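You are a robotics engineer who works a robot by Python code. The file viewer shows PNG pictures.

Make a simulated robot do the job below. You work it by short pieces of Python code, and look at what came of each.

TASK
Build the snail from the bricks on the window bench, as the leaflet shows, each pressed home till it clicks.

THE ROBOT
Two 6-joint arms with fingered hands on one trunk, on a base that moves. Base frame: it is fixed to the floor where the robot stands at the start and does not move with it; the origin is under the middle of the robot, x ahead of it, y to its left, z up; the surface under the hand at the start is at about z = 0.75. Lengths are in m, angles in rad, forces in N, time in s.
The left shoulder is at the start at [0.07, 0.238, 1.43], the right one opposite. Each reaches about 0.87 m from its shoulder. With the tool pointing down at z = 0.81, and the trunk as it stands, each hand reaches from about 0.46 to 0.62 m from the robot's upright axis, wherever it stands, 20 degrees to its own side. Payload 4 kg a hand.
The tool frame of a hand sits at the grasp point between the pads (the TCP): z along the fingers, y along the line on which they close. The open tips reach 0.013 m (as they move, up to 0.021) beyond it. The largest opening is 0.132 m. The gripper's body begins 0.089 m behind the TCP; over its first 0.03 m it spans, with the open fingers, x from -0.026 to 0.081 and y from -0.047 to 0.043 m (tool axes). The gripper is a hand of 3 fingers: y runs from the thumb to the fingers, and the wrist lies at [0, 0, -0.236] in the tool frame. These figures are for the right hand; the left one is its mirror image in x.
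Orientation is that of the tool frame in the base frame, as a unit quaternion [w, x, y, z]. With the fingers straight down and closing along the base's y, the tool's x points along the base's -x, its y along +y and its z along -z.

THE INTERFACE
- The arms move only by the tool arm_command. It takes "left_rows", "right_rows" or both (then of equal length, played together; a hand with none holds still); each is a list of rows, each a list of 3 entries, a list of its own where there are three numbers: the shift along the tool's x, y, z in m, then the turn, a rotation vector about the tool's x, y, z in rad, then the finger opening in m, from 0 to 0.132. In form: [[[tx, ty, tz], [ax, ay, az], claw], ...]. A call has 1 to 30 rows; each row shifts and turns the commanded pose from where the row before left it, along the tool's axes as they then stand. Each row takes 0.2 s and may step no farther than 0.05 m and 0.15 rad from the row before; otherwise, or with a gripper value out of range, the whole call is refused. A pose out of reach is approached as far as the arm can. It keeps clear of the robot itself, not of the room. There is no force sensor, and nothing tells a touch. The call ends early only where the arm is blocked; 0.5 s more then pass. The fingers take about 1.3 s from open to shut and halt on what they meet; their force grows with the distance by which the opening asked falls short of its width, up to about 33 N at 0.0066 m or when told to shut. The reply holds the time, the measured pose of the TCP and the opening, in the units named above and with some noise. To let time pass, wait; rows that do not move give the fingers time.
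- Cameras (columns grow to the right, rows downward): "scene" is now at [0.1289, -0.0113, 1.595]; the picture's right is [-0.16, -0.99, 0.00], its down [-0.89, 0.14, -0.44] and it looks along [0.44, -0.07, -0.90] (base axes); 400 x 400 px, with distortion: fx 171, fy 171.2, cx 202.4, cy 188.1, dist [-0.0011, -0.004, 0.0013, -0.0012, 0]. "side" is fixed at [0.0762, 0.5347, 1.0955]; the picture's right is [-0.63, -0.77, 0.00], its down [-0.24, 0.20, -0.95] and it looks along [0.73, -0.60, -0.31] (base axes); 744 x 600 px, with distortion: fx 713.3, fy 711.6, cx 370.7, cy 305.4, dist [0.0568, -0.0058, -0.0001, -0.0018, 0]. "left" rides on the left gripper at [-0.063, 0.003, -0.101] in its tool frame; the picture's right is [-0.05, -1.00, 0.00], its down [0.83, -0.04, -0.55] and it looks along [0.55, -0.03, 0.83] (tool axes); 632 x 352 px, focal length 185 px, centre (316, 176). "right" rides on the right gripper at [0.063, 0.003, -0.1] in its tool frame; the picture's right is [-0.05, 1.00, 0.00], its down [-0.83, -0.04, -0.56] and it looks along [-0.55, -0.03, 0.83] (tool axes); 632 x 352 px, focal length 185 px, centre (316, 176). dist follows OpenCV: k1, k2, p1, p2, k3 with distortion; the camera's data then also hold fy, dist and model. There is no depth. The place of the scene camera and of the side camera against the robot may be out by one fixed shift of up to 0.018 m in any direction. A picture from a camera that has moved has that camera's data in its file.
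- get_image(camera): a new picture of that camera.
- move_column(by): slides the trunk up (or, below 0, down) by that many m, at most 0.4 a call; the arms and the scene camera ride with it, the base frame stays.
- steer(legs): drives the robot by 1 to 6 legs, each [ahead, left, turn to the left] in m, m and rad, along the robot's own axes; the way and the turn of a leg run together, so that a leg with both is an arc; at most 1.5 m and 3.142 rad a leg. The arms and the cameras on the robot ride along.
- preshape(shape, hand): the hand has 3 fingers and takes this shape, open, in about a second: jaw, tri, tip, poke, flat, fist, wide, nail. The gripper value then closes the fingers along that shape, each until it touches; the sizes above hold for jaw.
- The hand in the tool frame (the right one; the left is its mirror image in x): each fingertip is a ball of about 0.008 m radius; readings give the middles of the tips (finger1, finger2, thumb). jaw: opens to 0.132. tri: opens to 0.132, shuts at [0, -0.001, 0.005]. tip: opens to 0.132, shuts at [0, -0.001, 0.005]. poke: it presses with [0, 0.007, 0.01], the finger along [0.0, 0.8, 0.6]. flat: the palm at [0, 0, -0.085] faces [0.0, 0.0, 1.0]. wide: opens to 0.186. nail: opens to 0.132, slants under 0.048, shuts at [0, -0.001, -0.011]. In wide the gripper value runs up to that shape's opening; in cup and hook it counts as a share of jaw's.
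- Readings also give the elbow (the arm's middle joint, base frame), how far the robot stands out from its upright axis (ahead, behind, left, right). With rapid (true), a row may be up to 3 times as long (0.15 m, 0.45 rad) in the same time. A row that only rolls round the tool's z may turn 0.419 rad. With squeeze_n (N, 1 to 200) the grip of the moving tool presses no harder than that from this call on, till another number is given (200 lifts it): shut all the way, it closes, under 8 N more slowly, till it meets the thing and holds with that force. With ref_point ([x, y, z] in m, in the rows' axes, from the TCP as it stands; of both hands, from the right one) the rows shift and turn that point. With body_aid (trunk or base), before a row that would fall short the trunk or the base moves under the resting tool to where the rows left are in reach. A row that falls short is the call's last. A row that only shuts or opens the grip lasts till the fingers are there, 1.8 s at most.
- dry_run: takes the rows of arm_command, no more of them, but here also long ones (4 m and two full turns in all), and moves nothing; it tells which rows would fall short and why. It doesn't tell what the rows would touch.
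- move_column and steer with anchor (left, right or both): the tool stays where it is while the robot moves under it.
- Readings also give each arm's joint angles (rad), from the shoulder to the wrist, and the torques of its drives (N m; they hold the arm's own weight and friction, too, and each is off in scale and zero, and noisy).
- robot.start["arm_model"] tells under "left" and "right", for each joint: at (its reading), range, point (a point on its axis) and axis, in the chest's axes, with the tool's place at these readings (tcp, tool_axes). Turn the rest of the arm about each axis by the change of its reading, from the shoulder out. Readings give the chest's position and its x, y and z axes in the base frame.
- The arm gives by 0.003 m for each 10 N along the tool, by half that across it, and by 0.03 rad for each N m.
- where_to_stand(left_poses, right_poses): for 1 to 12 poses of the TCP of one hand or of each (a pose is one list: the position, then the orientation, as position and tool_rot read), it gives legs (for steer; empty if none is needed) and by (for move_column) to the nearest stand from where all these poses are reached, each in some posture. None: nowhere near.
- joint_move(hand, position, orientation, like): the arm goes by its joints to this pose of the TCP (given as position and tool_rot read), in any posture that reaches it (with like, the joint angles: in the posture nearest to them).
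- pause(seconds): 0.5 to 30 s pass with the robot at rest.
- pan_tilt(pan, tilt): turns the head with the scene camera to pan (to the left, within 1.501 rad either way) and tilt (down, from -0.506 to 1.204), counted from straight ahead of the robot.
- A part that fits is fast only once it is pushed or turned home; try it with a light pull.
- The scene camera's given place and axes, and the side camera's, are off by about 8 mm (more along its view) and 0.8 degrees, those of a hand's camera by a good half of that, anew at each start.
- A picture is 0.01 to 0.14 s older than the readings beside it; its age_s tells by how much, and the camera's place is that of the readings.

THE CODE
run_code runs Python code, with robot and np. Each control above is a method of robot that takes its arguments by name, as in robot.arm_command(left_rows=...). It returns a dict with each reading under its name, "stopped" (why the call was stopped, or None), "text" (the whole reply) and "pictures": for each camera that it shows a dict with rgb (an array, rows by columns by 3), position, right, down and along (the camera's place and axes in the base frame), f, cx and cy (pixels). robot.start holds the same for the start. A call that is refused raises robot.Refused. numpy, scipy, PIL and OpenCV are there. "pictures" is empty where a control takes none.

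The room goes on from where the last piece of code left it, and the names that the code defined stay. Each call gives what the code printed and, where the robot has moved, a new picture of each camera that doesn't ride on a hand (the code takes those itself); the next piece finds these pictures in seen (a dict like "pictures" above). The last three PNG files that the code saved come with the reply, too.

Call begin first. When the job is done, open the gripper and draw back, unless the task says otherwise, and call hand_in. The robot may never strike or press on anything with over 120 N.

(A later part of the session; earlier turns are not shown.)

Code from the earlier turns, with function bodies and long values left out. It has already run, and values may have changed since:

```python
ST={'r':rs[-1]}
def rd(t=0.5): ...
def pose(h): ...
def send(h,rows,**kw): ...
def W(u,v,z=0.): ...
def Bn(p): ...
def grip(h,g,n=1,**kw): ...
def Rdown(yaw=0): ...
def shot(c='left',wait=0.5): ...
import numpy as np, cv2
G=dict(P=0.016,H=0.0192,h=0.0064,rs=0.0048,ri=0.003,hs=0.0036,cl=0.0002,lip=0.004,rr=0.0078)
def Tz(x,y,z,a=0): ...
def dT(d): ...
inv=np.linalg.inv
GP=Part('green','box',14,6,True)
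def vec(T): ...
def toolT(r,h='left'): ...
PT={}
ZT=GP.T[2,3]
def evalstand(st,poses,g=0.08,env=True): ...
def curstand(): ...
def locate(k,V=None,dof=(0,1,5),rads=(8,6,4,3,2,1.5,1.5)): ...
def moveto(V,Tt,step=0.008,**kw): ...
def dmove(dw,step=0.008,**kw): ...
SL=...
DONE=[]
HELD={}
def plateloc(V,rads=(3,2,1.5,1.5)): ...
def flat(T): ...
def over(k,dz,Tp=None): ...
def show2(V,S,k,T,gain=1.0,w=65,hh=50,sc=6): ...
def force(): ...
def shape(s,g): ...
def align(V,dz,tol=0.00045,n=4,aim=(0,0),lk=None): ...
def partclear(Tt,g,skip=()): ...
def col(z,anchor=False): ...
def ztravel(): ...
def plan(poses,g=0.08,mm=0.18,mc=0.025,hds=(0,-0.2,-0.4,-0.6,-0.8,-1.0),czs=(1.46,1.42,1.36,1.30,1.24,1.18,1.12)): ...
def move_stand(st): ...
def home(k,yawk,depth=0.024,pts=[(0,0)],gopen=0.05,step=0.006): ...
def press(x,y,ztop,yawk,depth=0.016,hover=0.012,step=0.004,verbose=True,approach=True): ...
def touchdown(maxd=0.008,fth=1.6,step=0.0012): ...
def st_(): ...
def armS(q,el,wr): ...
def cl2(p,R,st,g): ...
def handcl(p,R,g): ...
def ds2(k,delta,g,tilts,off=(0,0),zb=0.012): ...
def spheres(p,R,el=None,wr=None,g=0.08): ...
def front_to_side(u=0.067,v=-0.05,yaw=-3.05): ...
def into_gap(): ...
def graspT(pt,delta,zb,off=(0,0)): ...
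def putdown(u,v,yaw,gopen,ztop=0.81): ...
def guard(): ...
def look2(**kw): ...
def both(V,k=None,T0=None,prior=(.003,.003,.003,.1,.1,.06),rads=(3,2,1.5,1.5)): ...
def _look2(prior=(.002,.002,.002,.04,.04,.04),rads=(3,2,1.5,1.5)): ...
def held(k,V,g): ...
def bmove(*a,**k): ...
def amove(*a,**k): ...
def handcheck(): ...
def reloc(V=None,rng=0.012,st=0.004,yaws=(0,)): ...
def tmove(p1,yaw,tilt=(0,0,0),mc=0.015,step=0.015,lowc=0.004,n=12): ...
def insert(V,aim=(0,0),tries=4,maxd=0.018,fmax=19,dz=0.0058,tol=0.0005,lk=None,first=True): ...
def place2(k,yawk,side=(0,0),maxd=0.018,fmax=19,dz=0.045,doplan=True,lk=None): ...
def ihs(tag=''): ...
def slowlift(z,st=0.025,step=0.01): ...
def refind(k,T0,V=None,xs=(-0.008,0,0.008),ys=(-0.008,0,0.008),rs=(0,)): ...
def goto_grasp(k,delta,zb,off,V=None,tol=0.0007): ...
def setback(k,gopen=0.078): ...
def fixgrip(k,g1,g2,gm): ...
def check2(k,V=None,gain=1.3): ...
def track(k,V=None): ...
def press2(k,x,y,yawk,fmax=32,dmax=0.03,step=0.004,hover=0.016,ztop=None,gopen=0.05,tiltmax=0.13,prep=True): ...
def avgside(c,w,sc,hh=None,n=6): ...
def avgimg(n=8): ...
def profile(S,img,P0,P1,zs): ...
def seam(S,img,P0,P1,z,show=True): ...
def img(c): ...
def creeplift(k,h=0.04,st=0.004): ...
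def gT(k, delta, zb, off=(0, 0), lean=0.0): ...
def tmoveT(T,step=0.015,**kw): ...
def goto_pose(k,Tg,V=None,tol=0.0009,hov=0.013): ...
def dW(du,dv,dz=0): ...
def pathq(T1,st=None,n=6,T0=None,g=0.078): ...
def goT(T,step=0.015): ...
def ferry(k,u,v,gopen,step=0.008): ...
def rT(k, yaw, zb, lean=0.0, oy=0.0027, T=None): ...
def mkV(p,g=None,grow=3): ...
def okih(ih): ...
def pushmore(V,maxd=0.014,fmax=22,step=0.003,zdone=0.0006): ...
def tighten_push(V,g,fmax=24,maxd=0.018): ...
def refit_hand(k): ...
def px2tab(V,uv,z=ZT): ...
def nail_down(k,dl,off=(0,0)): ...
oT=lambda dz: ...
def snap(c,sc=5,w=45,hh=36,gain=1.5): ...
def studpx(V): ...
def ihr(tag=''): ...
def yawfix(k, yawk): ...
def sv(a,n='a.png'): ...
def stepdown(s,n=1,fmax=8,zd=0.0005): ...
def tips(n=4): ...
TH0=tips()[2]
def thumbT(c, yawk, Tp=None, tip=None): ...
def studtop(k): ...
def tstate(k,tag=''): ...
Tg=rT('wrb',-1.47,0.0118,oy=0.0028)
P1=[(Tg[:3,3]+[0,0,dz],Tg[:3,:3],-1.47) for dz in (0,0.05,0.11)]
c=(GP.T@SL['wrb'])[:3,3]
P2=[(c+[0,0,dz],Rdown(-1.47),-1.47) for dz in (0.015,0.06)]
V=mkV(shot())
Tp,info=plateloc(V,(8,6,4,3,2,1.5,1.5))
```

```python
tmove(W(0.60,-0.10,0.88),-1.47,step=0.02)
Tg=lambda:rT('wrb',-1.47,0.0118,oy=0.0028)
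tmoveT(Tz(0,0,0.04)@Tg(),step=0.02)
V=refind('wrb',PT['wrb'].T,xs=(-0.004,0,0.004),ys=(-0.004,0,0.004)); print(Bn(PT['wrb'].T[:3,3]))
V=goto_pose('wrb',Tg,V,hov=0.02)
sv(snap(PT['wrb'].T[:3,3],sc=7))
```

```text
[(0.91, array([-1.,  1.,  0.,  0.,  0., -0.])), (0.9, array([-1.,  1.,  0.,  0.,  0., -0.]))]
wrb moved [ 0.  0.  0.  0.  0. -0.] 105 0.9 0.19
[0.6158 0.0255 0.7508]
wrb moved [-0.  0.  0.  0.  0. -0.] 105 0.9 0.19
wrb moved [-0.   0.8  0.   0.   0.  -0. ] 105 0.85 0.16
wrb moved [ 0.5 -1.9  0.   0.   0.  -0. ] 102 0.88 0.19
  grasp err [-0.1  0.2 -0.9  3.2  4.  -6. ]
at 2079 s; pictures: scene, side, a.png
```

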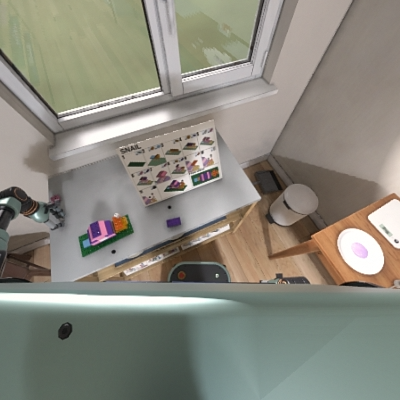

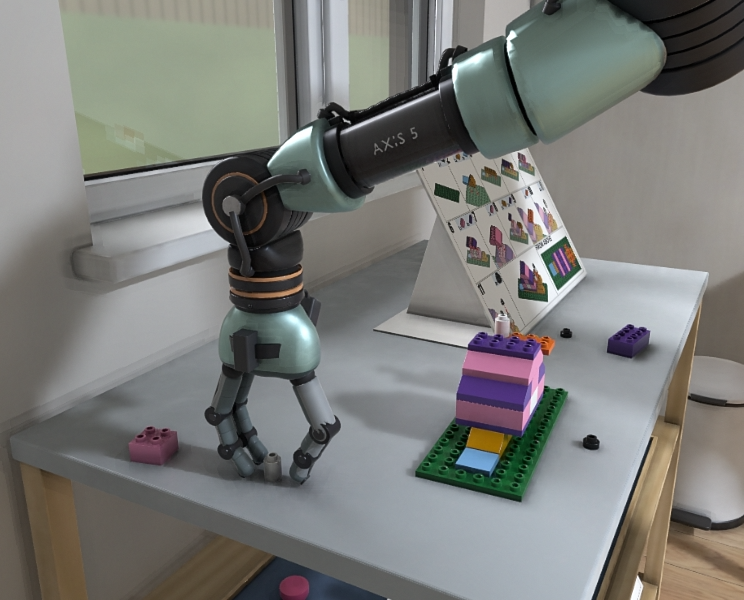

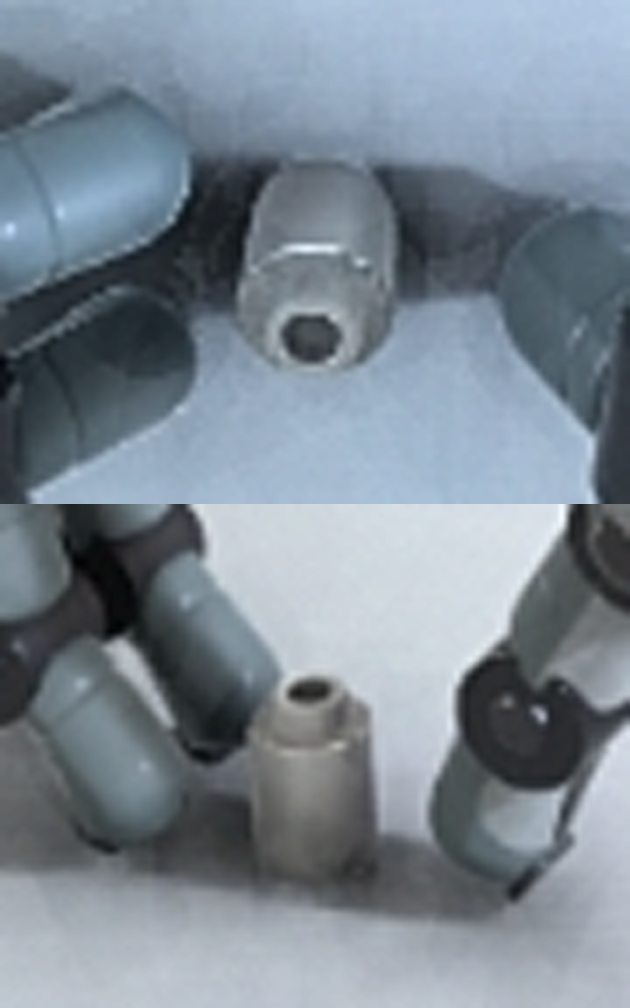

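```python
dmove([0,0,0.001]); t0=force()[0]
for g in (0.016,0.0105):
    grip('left',g,squeeze_n=200); st_()
V=mkV(shot(),0.0105); V=locate('wrb',V,rads=(3,2,1.5,1.5)); print((inv(V.tool)@PT['wrb'].T)[:3,3]*1000)
grip('left',0.0068); st_(); send('left',[[[0,0,0],[0,0,0],0.0068]]*2); st_()
V=mkV(shot(),0.007); V=locate('wrb',V,rads=(3,2,1.5,1.5)); held('wrb',V,0.007); print(HELD['T'][:3,3]*1000)
V,ih=ihr('held')
sv(snap(PT['wrb'].T[:3,3],sc=7))
```

```text
w 0.0156 F 0.4 z 16.3 [[16.2, 6.1], [16.3, 5.1], [-16.9, 4.2]]
  w 0.0101 F 0.2 z 16.5 [[9.9, 4.3], [12.6, 5.1], [-12.0, 2.8]]
wrb moved [ 0.1  0.6  0.   0.   0.  -0. ] 27 0.93 0.15
[ 0.3267  3.224  15.9351]
  w 0.0085 F 0.7 z 16.5 [[10.7, 6.0], [11.8, 5.1], [-10.6, 3.3]]
  w 0.0085 F 0.7 z 16.5 [[10.7, 6.0], [11.8, 5.1], [-10.6, 3.3]]
wrb moved [ 0.2  0.2  0.   0.   0.  -0. ] 18 0.94 0.14
[ 0.4886  3.5206 15.9825]
held 2087.5 pos [ 0.4  3.5 16.1] axis [0.008 0.007] 0.78 0.0085 [301.92, 177.42]
at 2088 s; pictures: scene, side, a.png
```

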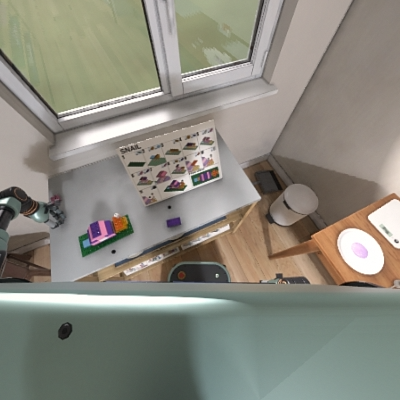

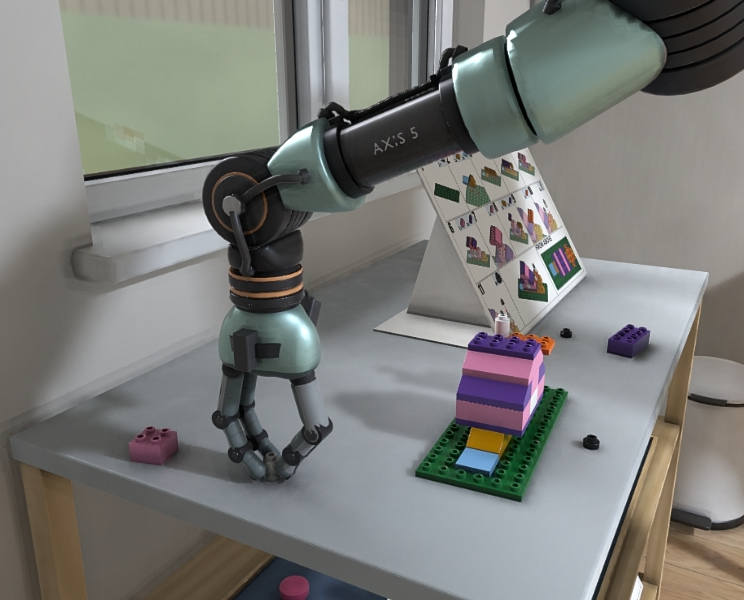

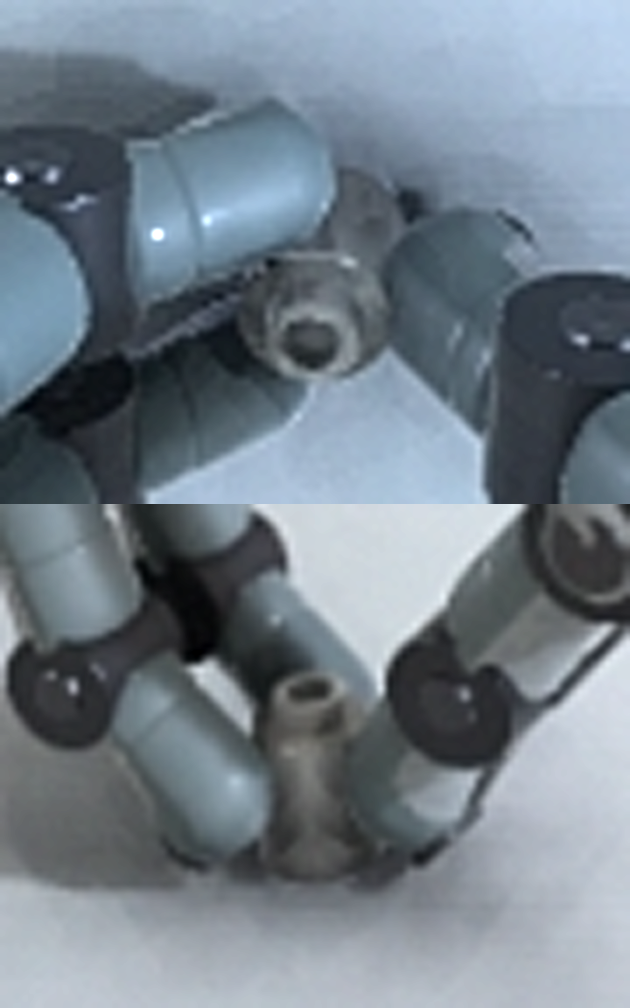

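```python
def rlift(n,st,step):
    for i in range(n):
        dmove([0,0,st],step); V,ih=ihr('z%.0f'%((pose('left')[0][2]-ZT)*1000))
        d=HELD['T'][:3,3]-HELD['T0'][:3,3]
        if np.abs(d).max()>0.002 or np.abs(HELD['T'][:2,2]).max()>0.08 or ih[1]<0.55: print('SLIP?'); return False
    return True
ok=rlift(5,0.005,0.003)
sv(snap((toolT(ST['r'])@HELD['T'])[:3,3],sc=7))
```

```text
z22 2089.1 pos [ 0.5  3.3 16.5] axis [0.018 0.02 ] 0.76 0.0085 [301.89, 177.55]
z27 2090.3 pos [ 0.5  3.1 16.4] axis [0.007 0.014] 0.74 0.0076 [302.3, 177.28]
z32 2091.7 pos [ 0.7  3.1 16.5] axis [0.002 0.029] 0.76 0.0079 [301.88, 177.31]
z36 2093.1 pos [ 0.7  3.3 16.6] axis [0.004 0.01 ] 0.76 0.0074 [302.22, 177.24]
z41 2094.5 pos [ 0.7  3.2 16.6] axis [0.003 0.012] 0.78 0.0074 [302.24, 177.25]
at 2095 s; pictures: scene, side, a.png
```

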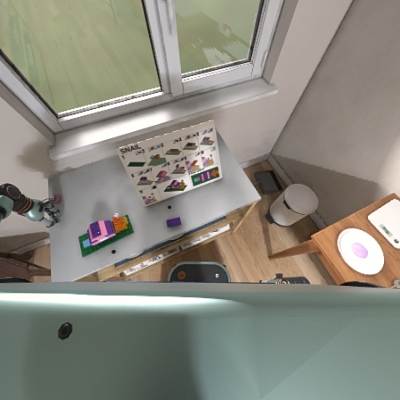

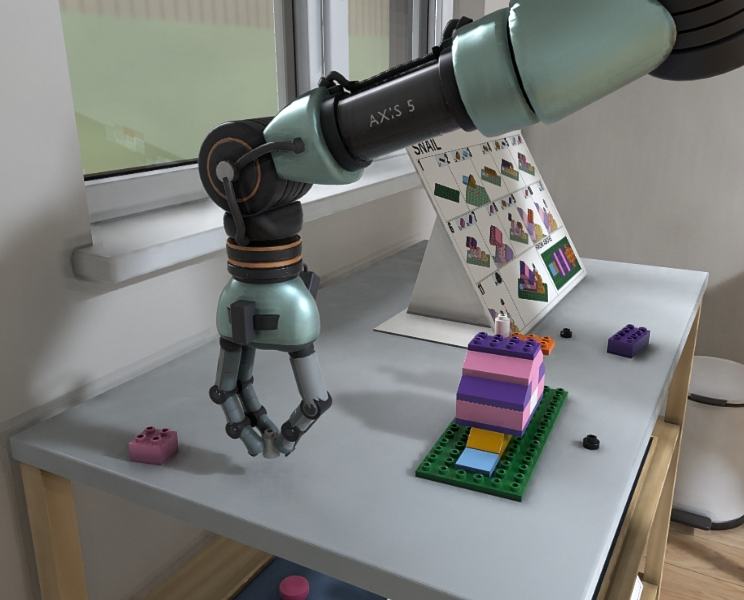

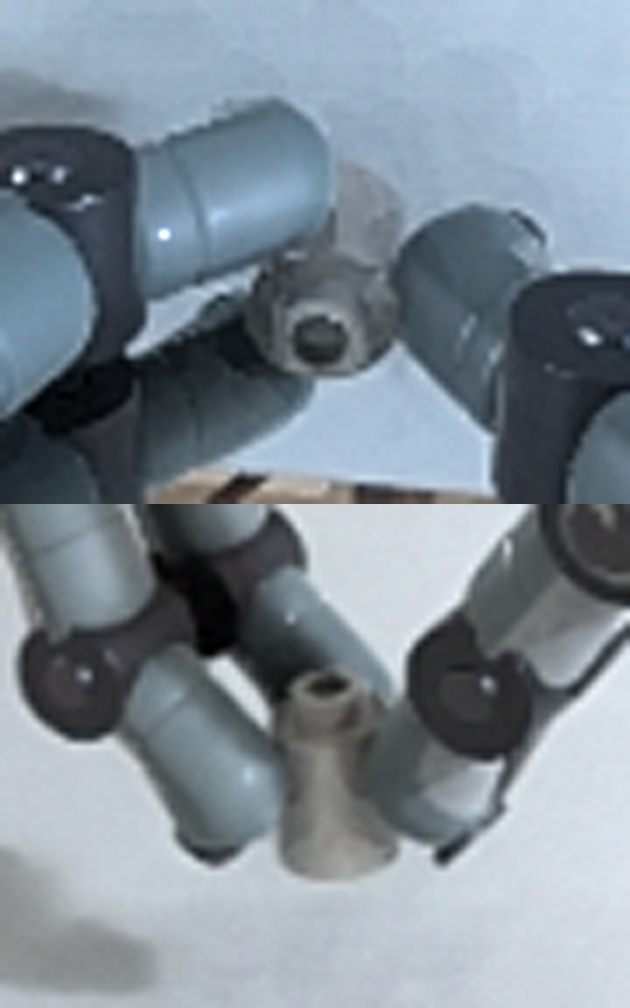

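```python
tmove(W(0.60,-0.10,0.792),-1.47,step=0.01); V,ih=ihr('mid')
ok=rlift(3,0.02,0.005); assert ok
tmove(W(0.57,-0.24,0.876),-1.47,step=0.008); V,ih=ihr('via')
Tp,info=plateloc(V,(6,4,3,2,1.5,1.5)); print((vec(inv(GP.T)@Tp)*1000).round(1),info['inl']); GP.T=flat(Tp)
yawfix('wrb',-1)
T=over('wrb',0.038); print(Bn(T[:3,3])); tmoveT(T,step=0.008); V,ih=ihr('over')
V=look2(); V=align(V,0.02,n=1)
sv(show2(V,V.S,'wrb',V.tool@HELD['T'],1.3))
```

```text
mid 2098.4 pos [ 0.5  3.4 16.6] axis [0.003 0.005] 0.84 0.0074 [302.25, 177.05]
z63 2100.2 pos [ 0.6  3.3 16.6] axis [0.001 0.005] 0.81 0.0074 [302.37, 177.06]
z83 2101.7 pos [ 0.6  3.3 16.6] axis [0.002 0.006] 0.8 0.0074 [302.3, 177.05]
z103 2103.3 pos [ 0.6  3.3 16.6] axis [-0.001  0.01 ] 0.86 0.0074 [302.25, 177.01]
via 2108.4 pos [ 0.5  3.4 16.5] axis [0.005 0.008] 0.77 0.0074 [302.14, 177.12]
[-0.  -1.   0.8 -7.8 -2.6  0.6] 0.81
yaw left [-0.008 -0.005  0.   ]
[ 0.4519 -0.2472  0.8757]
over 2112.4 pos [ 0.5  3.1 16.2] axis [-0.007  0.023] 0.82 0.0074 [302.07, 176.97]
  wrb [  1.7  -0.8  37.1 -15.8  15.7  -1.8] 0.75 0.85
  wrb [ 0.2  1.2 20.2 12.3  2.9 -0.9] 0.72 0.83
at 2114 s; pictures: scene, side, a.png
```

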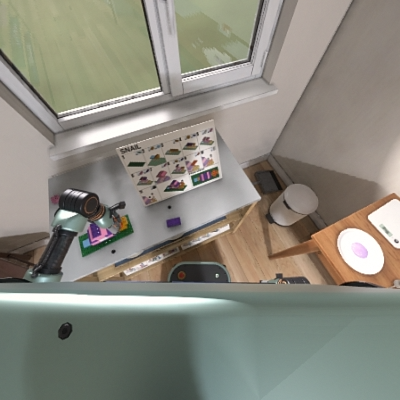

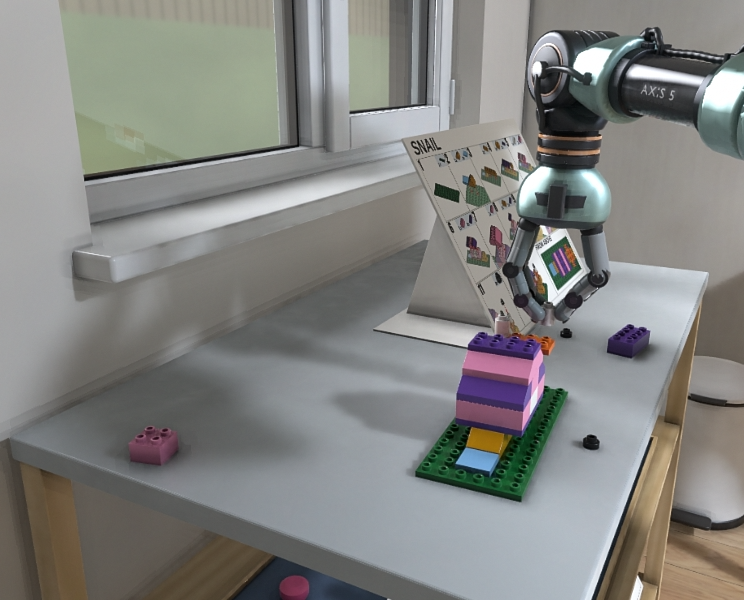

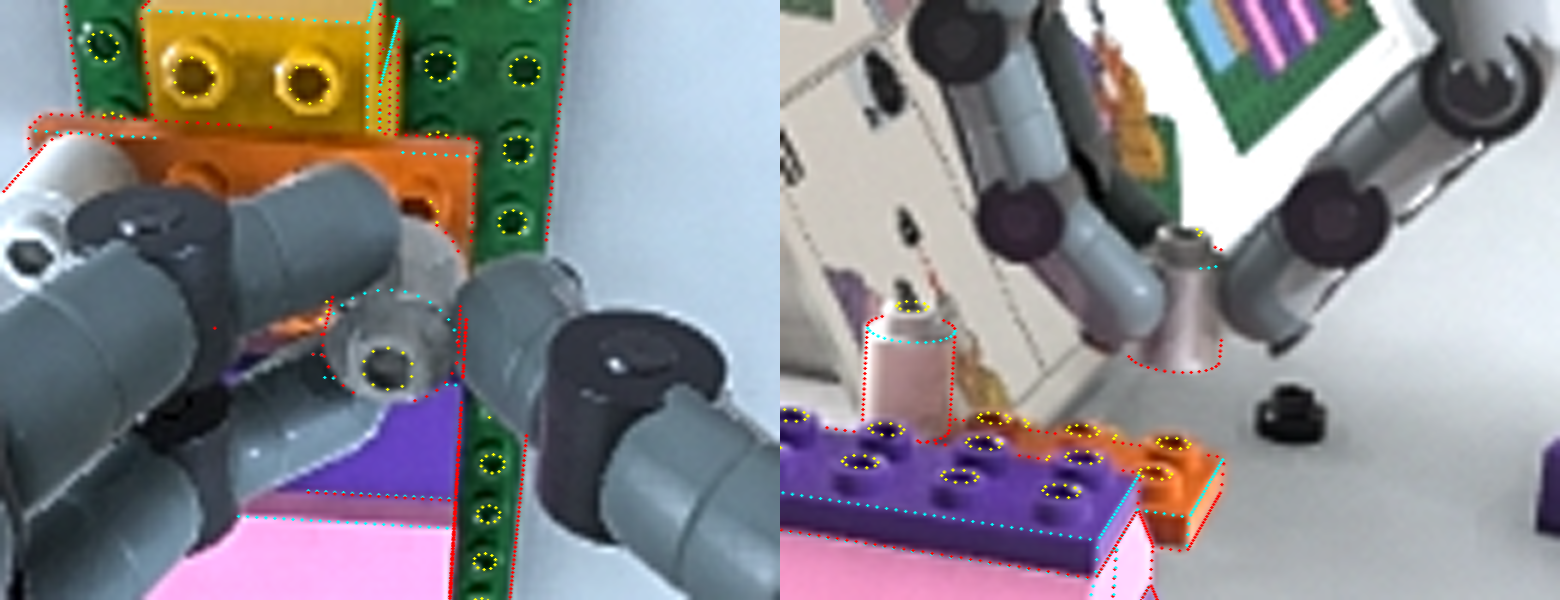

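```python
V=align(V,0.011,n=2); V=align(V,0.006,n=4,tol=0.0004)
t0=np.mean([force()[0]]+[(rd(),force()[0])[1] for i in range(2)],0)
a=show2(V,V.S,'wrb',V.tool@HELD['T'],1.3,w=40,hh=34,sc=9)
V=stepdown(0.0012,4,fmax=3.5)
sv(a,'b.png'); sv(show2(V,V.S,'wrb',V.tool@HELD['T'],1.3,w=40,hh=34,sc=9))
```

```text
wrb [-0.3 -0.2 10.8 -9.1  1.6 -0.4] 0.78 0.84
  wrb [-0.8 -0.2  6.   2.1 -2.3 -0.4] 0.78 0.84
  wrb [ 0.  -0.5  5.5 -4.6  0.5 -0.6] 0.74 0.84
  wrb [ 0.6  0.4  5.9 -1.7  3.  -0. ] 0.8 0.84
  wrb [-0.4  0.8  5.4 -8.1  4.9 -0.2] 0.78 0.85
  wrb [-0.6  0.8  4.6 -3.   2.3  0. ] 0.76 0.85
    F -0.5 tool [-0.1 -2.6 20.8] ih [ 0.6  3.  16.3] 0.0074
  wrb [ 0.1  0.7  3.8 -5.   7.   0.2] 0.78 0.85
    F -0.6 tool [ 0.5 -2.7 19.9] ih [ 0.5  2.9 16.2] 0.0074
  wrb [-0.3  0.5  3.6 -6.3 -1.  -0.1] 0.84 0.84
    F 1.3 tool [ 0.1 -2.9 19.5] ih [ 0.5  3.  16. ] 0.0074
  wrb [-0.1  0.3  3.1  1.8 -3.7  0.1] 0.77 0.85
    F 4.3 tool [ 0.2 -3.1 18.6] ih [ 0.4  3.  15.5] 0.0077
at 2125 s; pictures: scene, side, b.png, a.png
```

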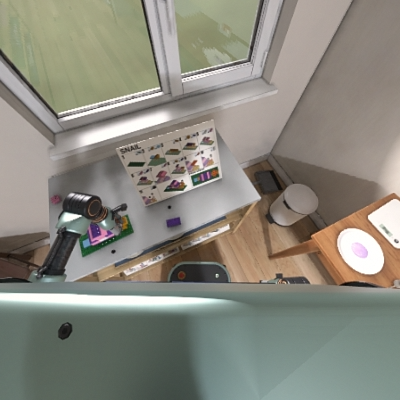

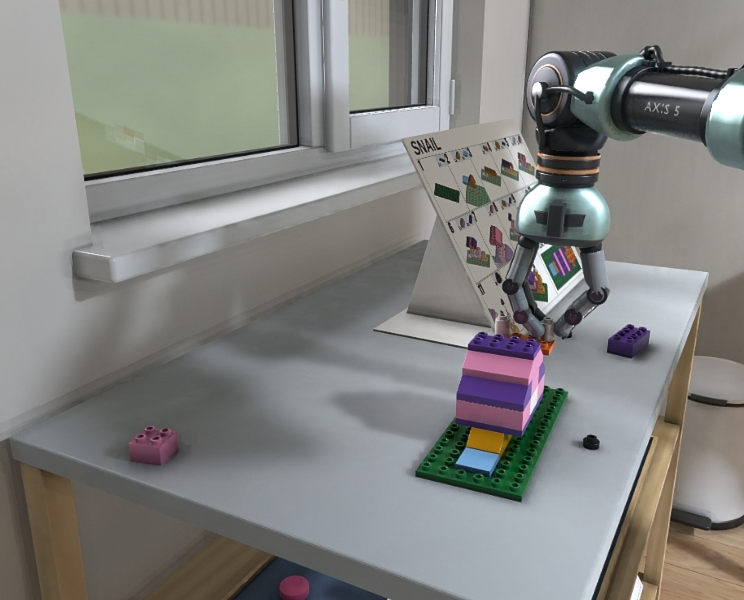

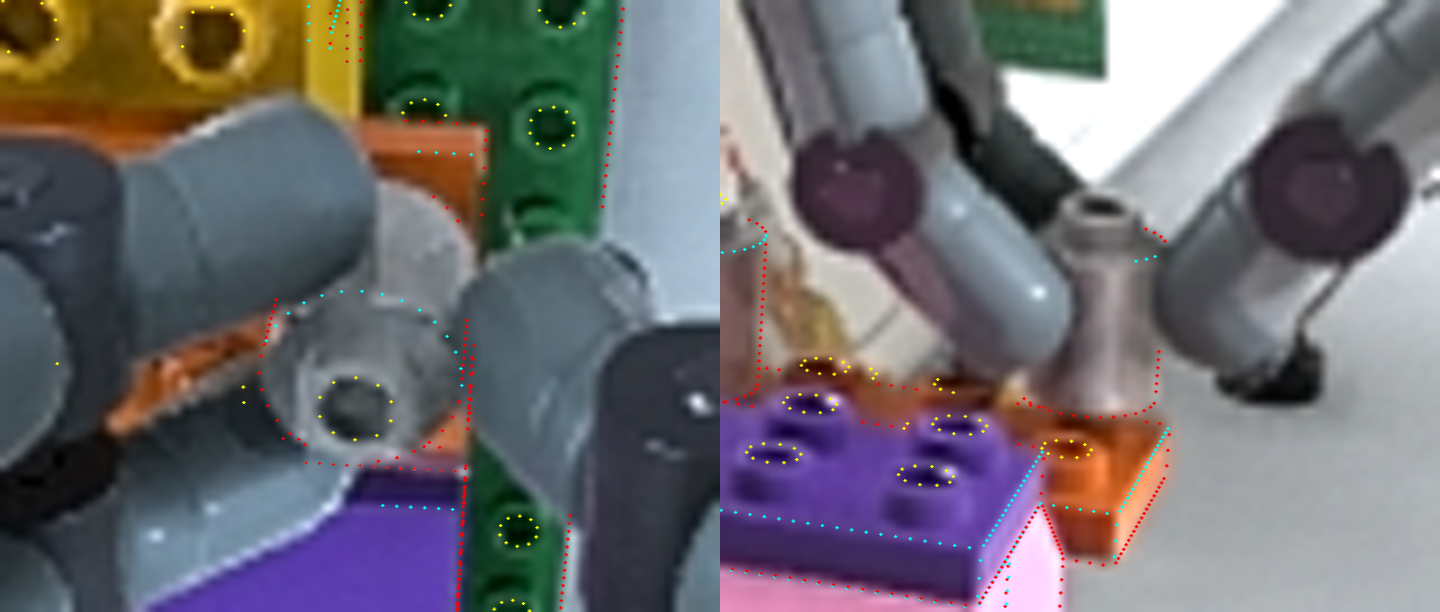

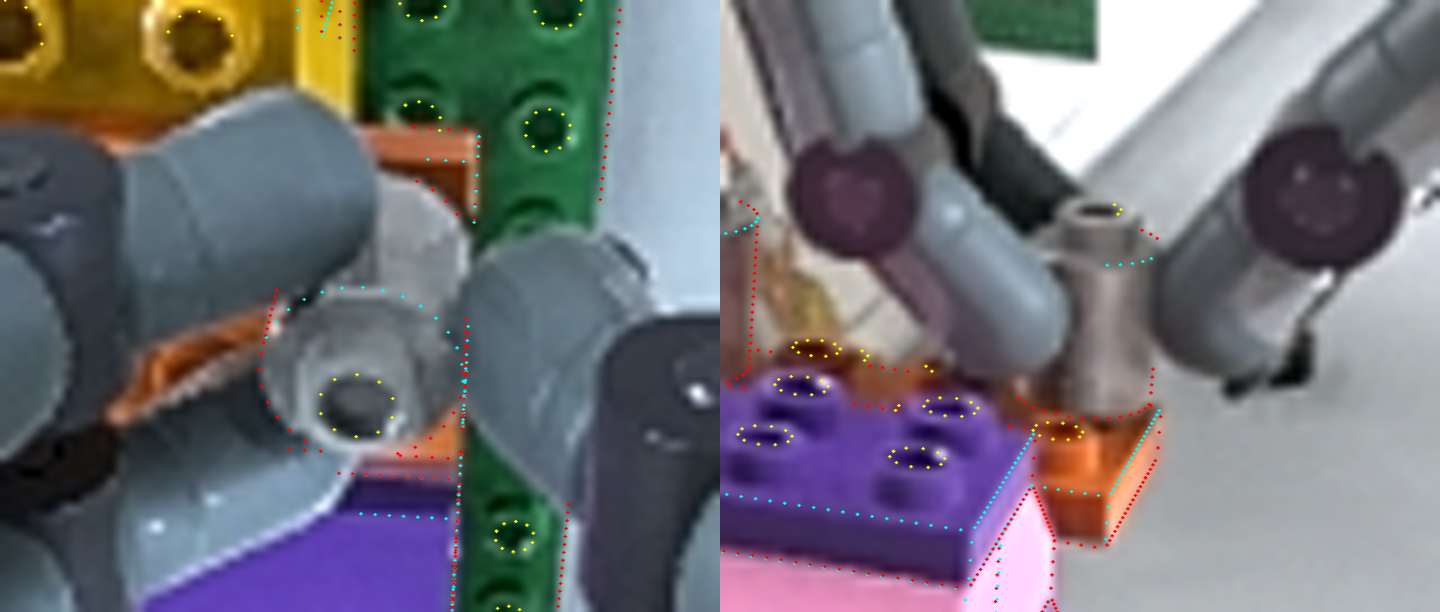

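```python
V=stepdown(0.0012,2,fmax=5.5)
dmove([0,0,max(0,V.F-1)/1600],0.002)
PT['wrb'].T=V.Tp@SL['wrb']@dT(V.err)
grip('left',0.0105); grip('left',0.016); grip('left',0.022); HELD.clear()
a=snap(PT['wrb'].T[:3,3],sc=7,w=40,hh=30)
dmove([0,0,0.030],0.005); grip('left',0.06)
V=check2('wrb'); sv(V.img); sv(a,'b.png')
```

```text
wrb [0.1 0.4 3.  3.3 3.8 0.1] 0.77 0.85
    F 3.8 tool [ 0.5 -3.  18.4] ih [ 0.5  3.1 15.4] 0.0077
  wrb [ 0.3  0.9  0.3 -7.5 -6.3  0.5] 0.75 0.85
    F 2.7 tool [ 0.6 -2.9 15.9] ih [ 0.5  3.4 15.7] 0.0078
wrb plate [-0.8 -0.6  1.  -1.3] 0.88
  wrb [  0.    0.3   0.3 -32.9 -21.5  -0.4] 0.85 0.85
  wrb [  0.2   0.2   0.4 -33.2 -26.7   0.1] 0.84 0.85
  wrb [  0.2   0.3   0.4 -32.3 -26.4   0.5] 0.85 0.84
at 2133 s; pictures: scene, side, a.png, b.png
```

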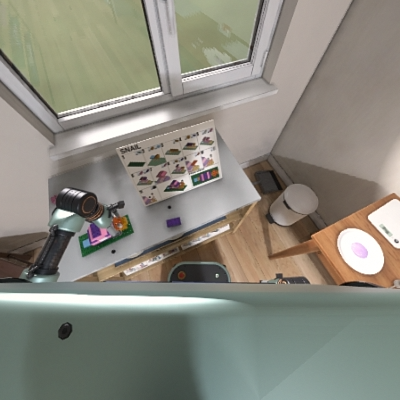

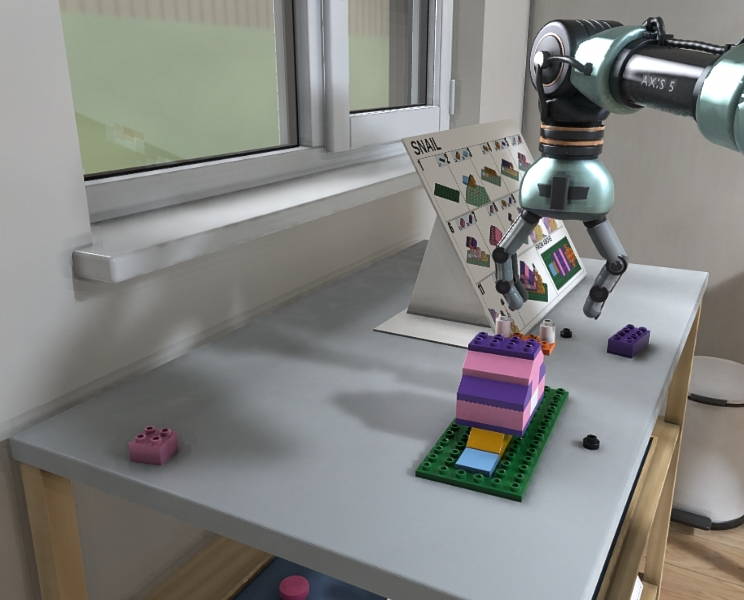

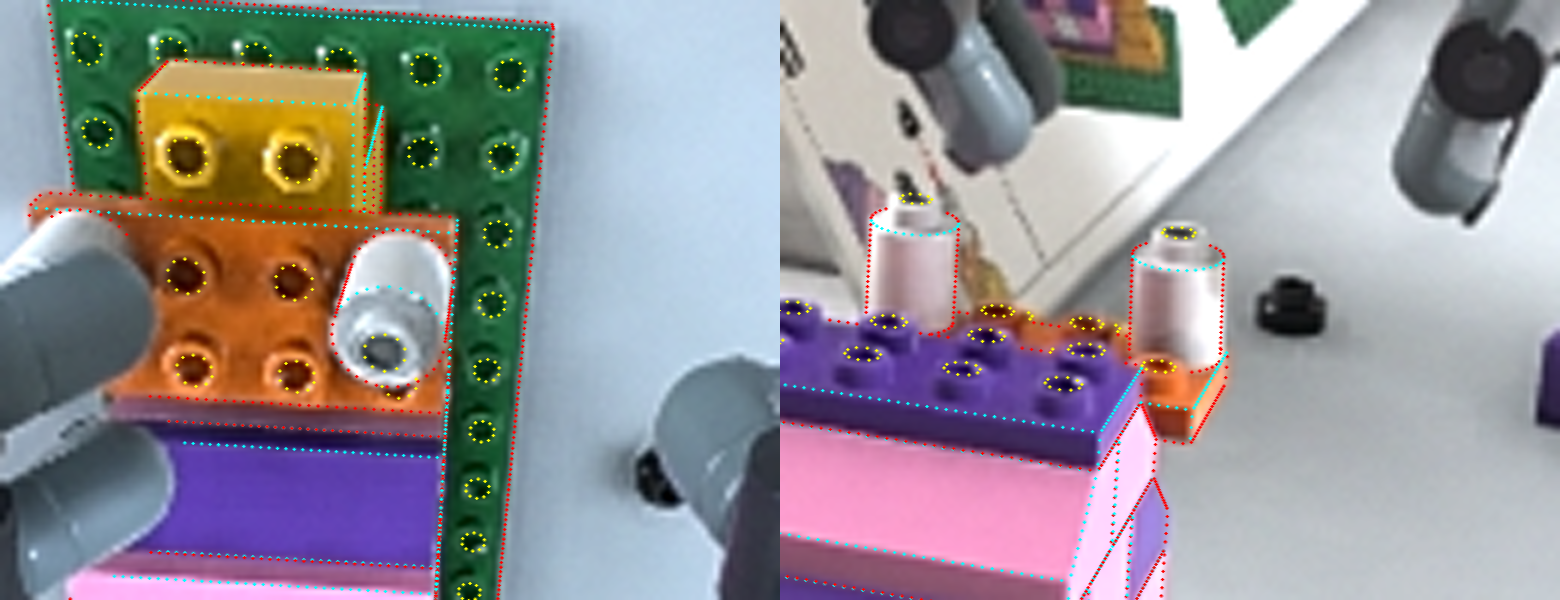

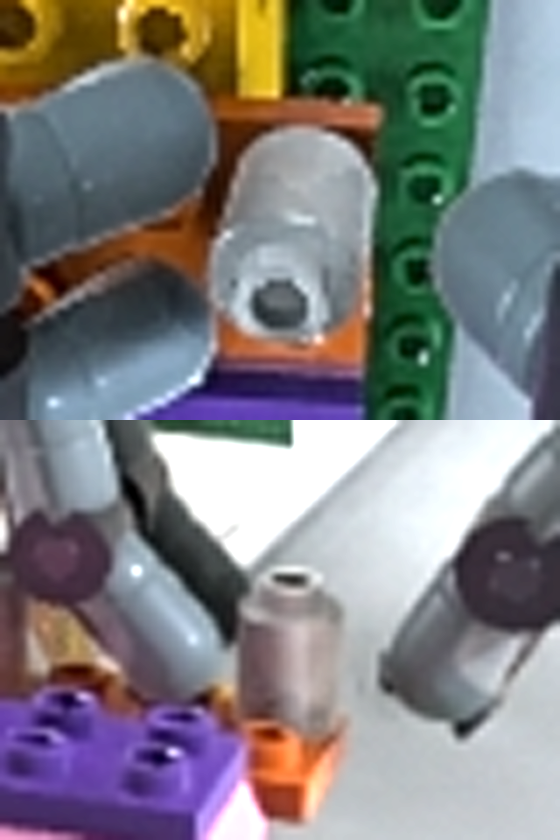

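```python
def tpress(k,fmax=10,yawk=-1,n=8,lat=None):
    global t0,TH0
    TH0=tips(3)[2]; c=studtop(k); c0=SL[k][:3,3]+[0,0,PT[k].h+G['hs']]
    print('clear',partclear(thumbT(c-[0,0,0.004],yawk),0.06,skip=(k,)),'top',((c-c0)*1000).round(1))
    T=thumbT(c+[0,0,0.014],yawk); tmoveT(T,step=0.008,lowc=0.002)
    V=track(k); cc=(c+c0)/2; cc[2]=c[2]
    moveto(V,thumbT(cc+[0,0,0.004],yawk,V.Tp),step=0.004); t0=np.mean([(rd(),force()[0])[1] for i in range(3)],0); V=tstate(k)
    moveto(V,thumbT(cc+[0,0,0.0],yawk,V.Tp),step=0.002); V=tstate(k)
    for i in range(n):
        l=np.clip(-V.c[:2]*0.3,-0.0004,0.0004)
        dmove(GP.T[:3,:3]@[l[0],l[1],-0.0018],0.002); V=tstate(k)
        if V.F>fmax: break
    a=show2(V,V.S,k,PT[k].T,1.3,w=40,hh=34,sc=9)
    dmove([0,0,0.004+max(V.F,0)/1600],0.003); dmove([0,0,0.016],0.006); return a
dmove([0,0,0.008]); a=tpress('wrb'); sv(a,'b.png')
dmove(dW(-0.014,0,0.004),0.008); DONE.append('wrb'); V=check2('wrb'); sv(V.img); V=check2('wra'); V=check2('org')
```

```text
clear (0.016, 'wra') top [-0.9  1.2  1.8]
 F 0.0 thumb [-0.5  1.3  5.2] tip [ -0.7 -39.8   4.5] part [  0.    0.    0.4 -24.9 -38.5   0. ] 0.92 plate [-0.8 -1.1]
 F 0.6 thumb [-0.2  0.3  2.2] tip [ -0.7 -39.8   4.5] part [  0.   -0.1   0.4 -35.2 -50.5   0.2] 0.91 plate [0.2 0.8]
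 F -0.0 thumb [-0.1  0.7  0.7] tip [ -0.7 -39.8   4.5] part [  0.   -0.1   0.5 -35.9 -50.8   0.3] 0.88 plate [0.3 0.1]
 F 1.2 thumb [ 0.3 -0.5 -0.3] tip [ -0.7 -39.8   4.5] part [  0.3   0.1   0.1   2.7 -49.8   1.4] 0.89 plate [-0.7  0.9]
 F 0.9 thumb [-0.5  0.9 -2.2] tip [  0.  -38.5   4.4] part [  0.4   0.2   0.1  -6.  -53.4   1.5] 0.95 plate [-0.  -0.2]
 F 1.8 thumb [-0.4  0.1 -2.3] tip [  0.  -38.5   4.4] part [  0.5   0.2  -0.1  -5.2 -49.4   1.6] 0.89 plate [-0.2 -0.1]
 F 4.0 thumb [-0.2 -0.1 -2.8] tip [  0.  -38.5   4.4] part [  0.2   0.2   0.8   4.3 -17.8   0.2] 0.93 plate [ 0.4 -0.1]
 F 6.7 thumb [-0.2  0.2 -3.4] tip [  0.  -38.5   4.4] part [  0.2   0.2   0.8   0.5 -17.3   0.1] 0.93 plate [-0.1  0.1]
 F 8.4 thumb [-0.  -0.8 -3.5] tip [ -0.1 -39.5   4.3] part [  0.2   0.1   0.2  -3.4 -21.1   0.1] 0.91 plate [ 0.8 -0.1]
 F 11.3 thumb [ 0.4 -1.1 -3.9] tip [ -0.1 -39.5   4.3] part [  0.2   0.    0.1   3.6 -20.5   0. ] 0.91 plate [-1.1  0.1]
wrb plate [-0.1  0.5  0.3  0. ] 0.89
  wrb [  0.4   0.1  -0.4   0.9 -16.3  -0. ] 0.88 0.84
  wrb [  0.4   0.1  -0.4   1.5 -16.9   0. ] 0.88 0.84
  wrb [  0.5   0.1  -0.4   0.  -18.    0. ] 0.89 0.84
wra plate [-0.  -0.   0.4  0.7] 0.88
  wra [-0.1 -0.1 -0.2 10.8  3.7 -0. ] 0.85 0.85
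  wra [-0.1 -0.1 -0.2 10.4  4.7 -0.1] 0.84 0.86
  wra [-0.2 -0.1 -0.1 11.   9.4 -0.2] 0.83 0.85
org plate [ 0.   0.1  0.3 -0.7] 0.89
  org [ 0.1  0.1  0.2 13.1  9.7 -1.9] 0.83 0.85
  org [ 0.1  0.1  0.2 13.5 10.5 -2.1] 0.83 0.85
  org [ 0.1  0.1  0.2 13.1 10.1 -1.8] 0.83 0.86
at 2154 s; pictures: scene, side, b.png, a.png
```

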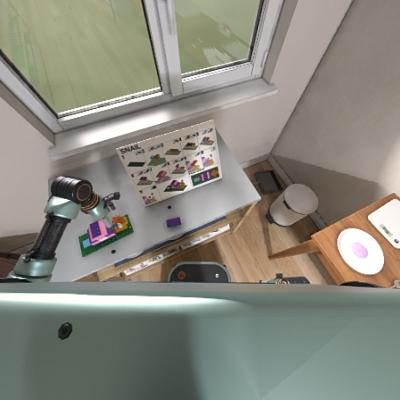

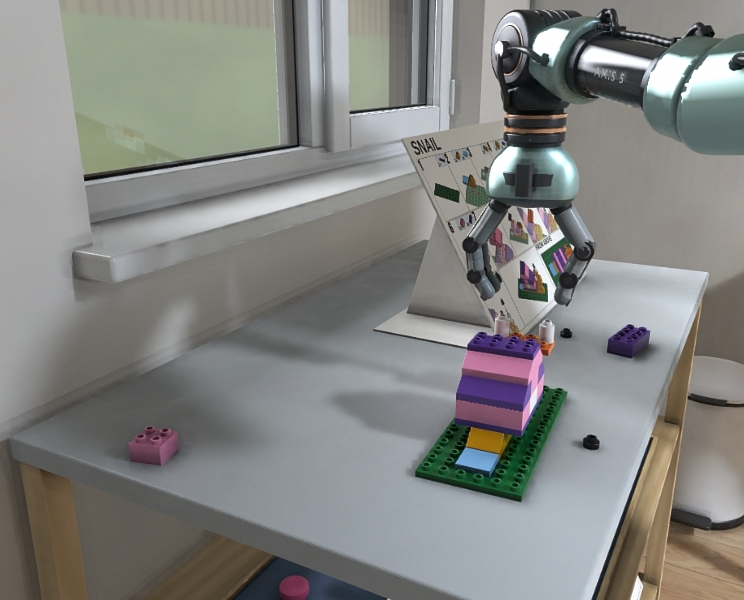

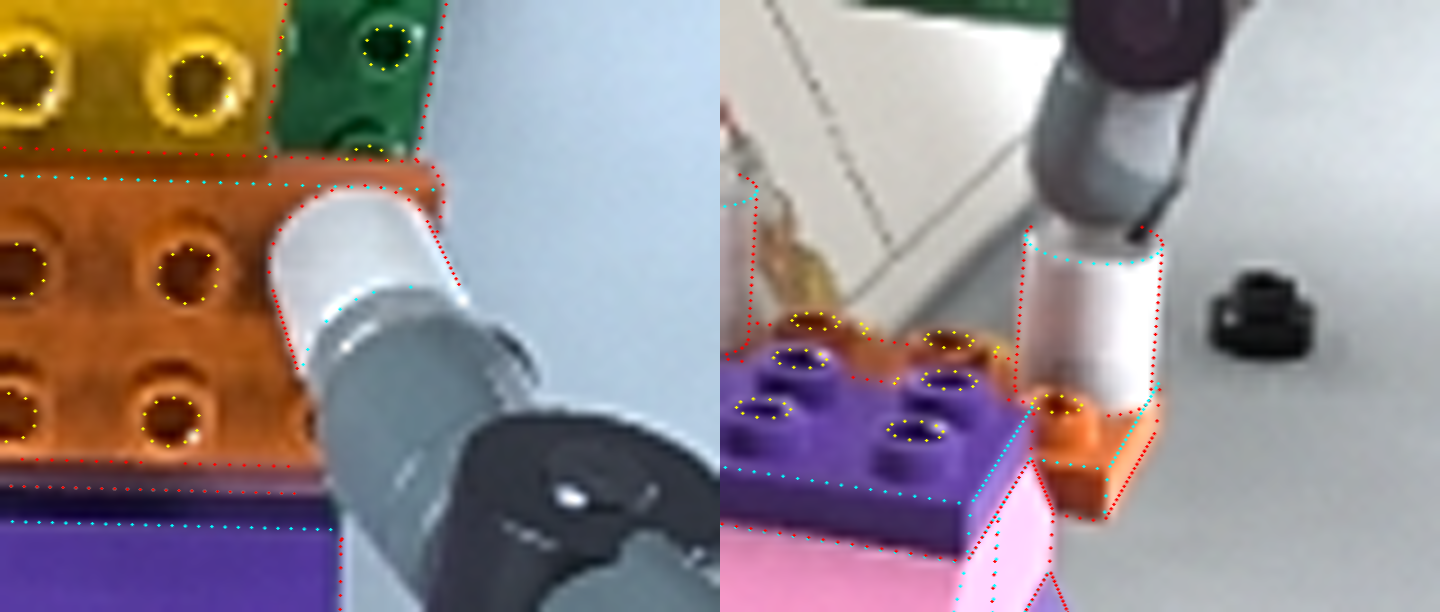

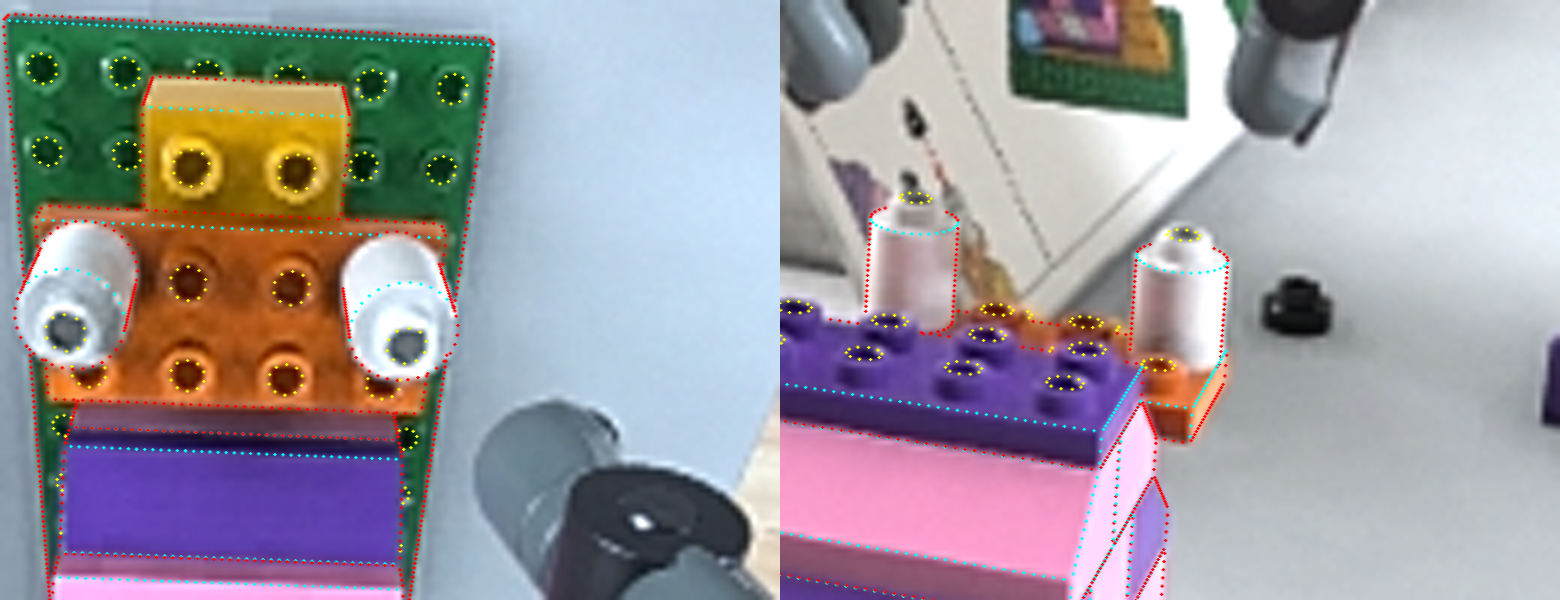

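```python
dmove([0,0,0.02],0.01); tmove(W(0.585,-0.12,0.885),-1.47,step=0.02); tmove(W(0.585,0.02,0.83),-1.47,step=0.02)
ims=[]
for s,gs in (('nail',(0.026,0.016,0.010)),('tip',(0.016,0.008)),('tri',(0.016,0.008))):
    shape(s,0.04)
    for g in gs:
        grip('left',g); rd(0.3); print(s,g,ST['r']['left_grip_width'],(tips(3)*1000).round(1).tolist())
        if g in(0.016,0.010): ims.append(snap(pose('left')[0]-[0,0,0.012],sc=5,w=42,hh=40))
shape('jaw',0.04)
sv(np.hstack(ims))
```

```text
Traceback (most recent call last):
  File "code240", line 7, in <module>
    grip('left',g); rd(0.3); print(s,g,ST['r']['left_grip_width'],(tips(3)*1000).round(1).tolist())
                    ~~^^^^^
  File "code4", line 7, in rd
    def rd(t=0.5): return upd(robot.pause(seconds=t))
                              ~~~~~~~~~~~^^^^^^^^^^^
Refused: 0.3 is not a number from 0.5 to 30
at 2165 s; pictures: scene, side
```

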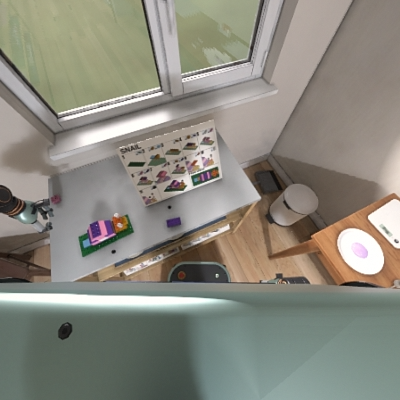

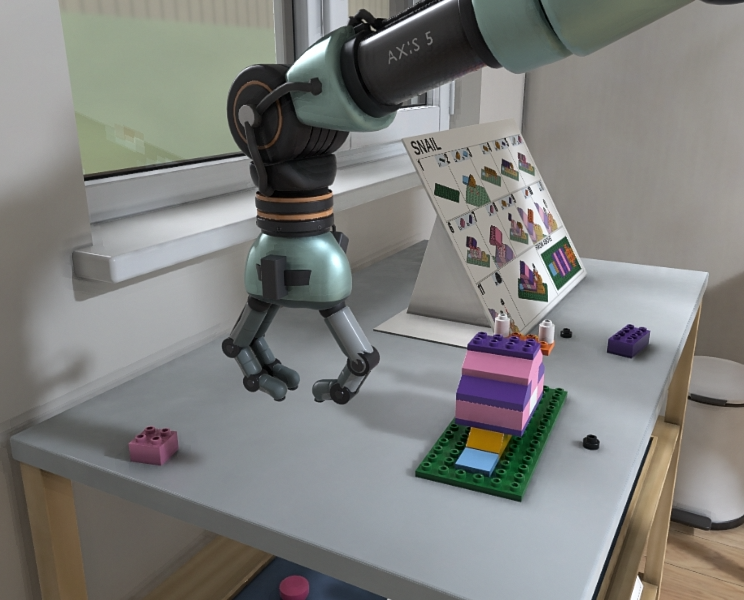

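```python
ims=[]
for s,gs in (('nail',(0.026,0.016,0.010)),('tip',(0.016,0.008)),('tri',(0.016,0.008))):
    if s!='nail': shape(s,0.04)
    for g in gs:
        grip('left',g); print(s,g,(tips(2)*1000).round(1).tolist(),ST['r']['left_grip_width'])
        if g in(0.016,0.010): ims.append(snap(pose('left')[0]-[0,0,0.008],sc=5,w=42,hh=40))
shape('jaw',0.04)
sv(np.hstack(ims))
```

```text
nail 0.026 [[-12.6, 21.0, -10.2], [11.9, 20.5, -10.8], [1.0, -22.0, -11.6]] 0.0254
nail 0.016 [[-12.1, 16.0, -10.6], [12.0, 16.2, -10.5], [0.3, -17.6, -12.1]] 0.0156
nail 0.01 [[-11.6, 13.6, -11.1], [11.2, 12.8, -11.2], [0.5, -14.4, -12.1]] 0.0092
tip 0.016 [[-11.4, 15.9, 5.0], [11.9, 16.3, 5.5], [-0.3, -16.0, 4.1]] 0.0142
tip 0.008 [[-11.5, 10.9, 4.6], [12.5, 11.9, 5.3], [0.4, -12.9, 4.5]] 0.0075
tri 0.016 [[-11.6, 15.0, 4.8], [11.6, 15.8, 5.9], [0.8, -16.7, 3.6]] 0.0149
tri 0.008 [[-11.8, 11.9, 5.2], [11.7, 11.9, 5.2], [-1.3, -12.7, 3.9]] 0.0081
at 2191 s; pictures: scene, side, a.png
```

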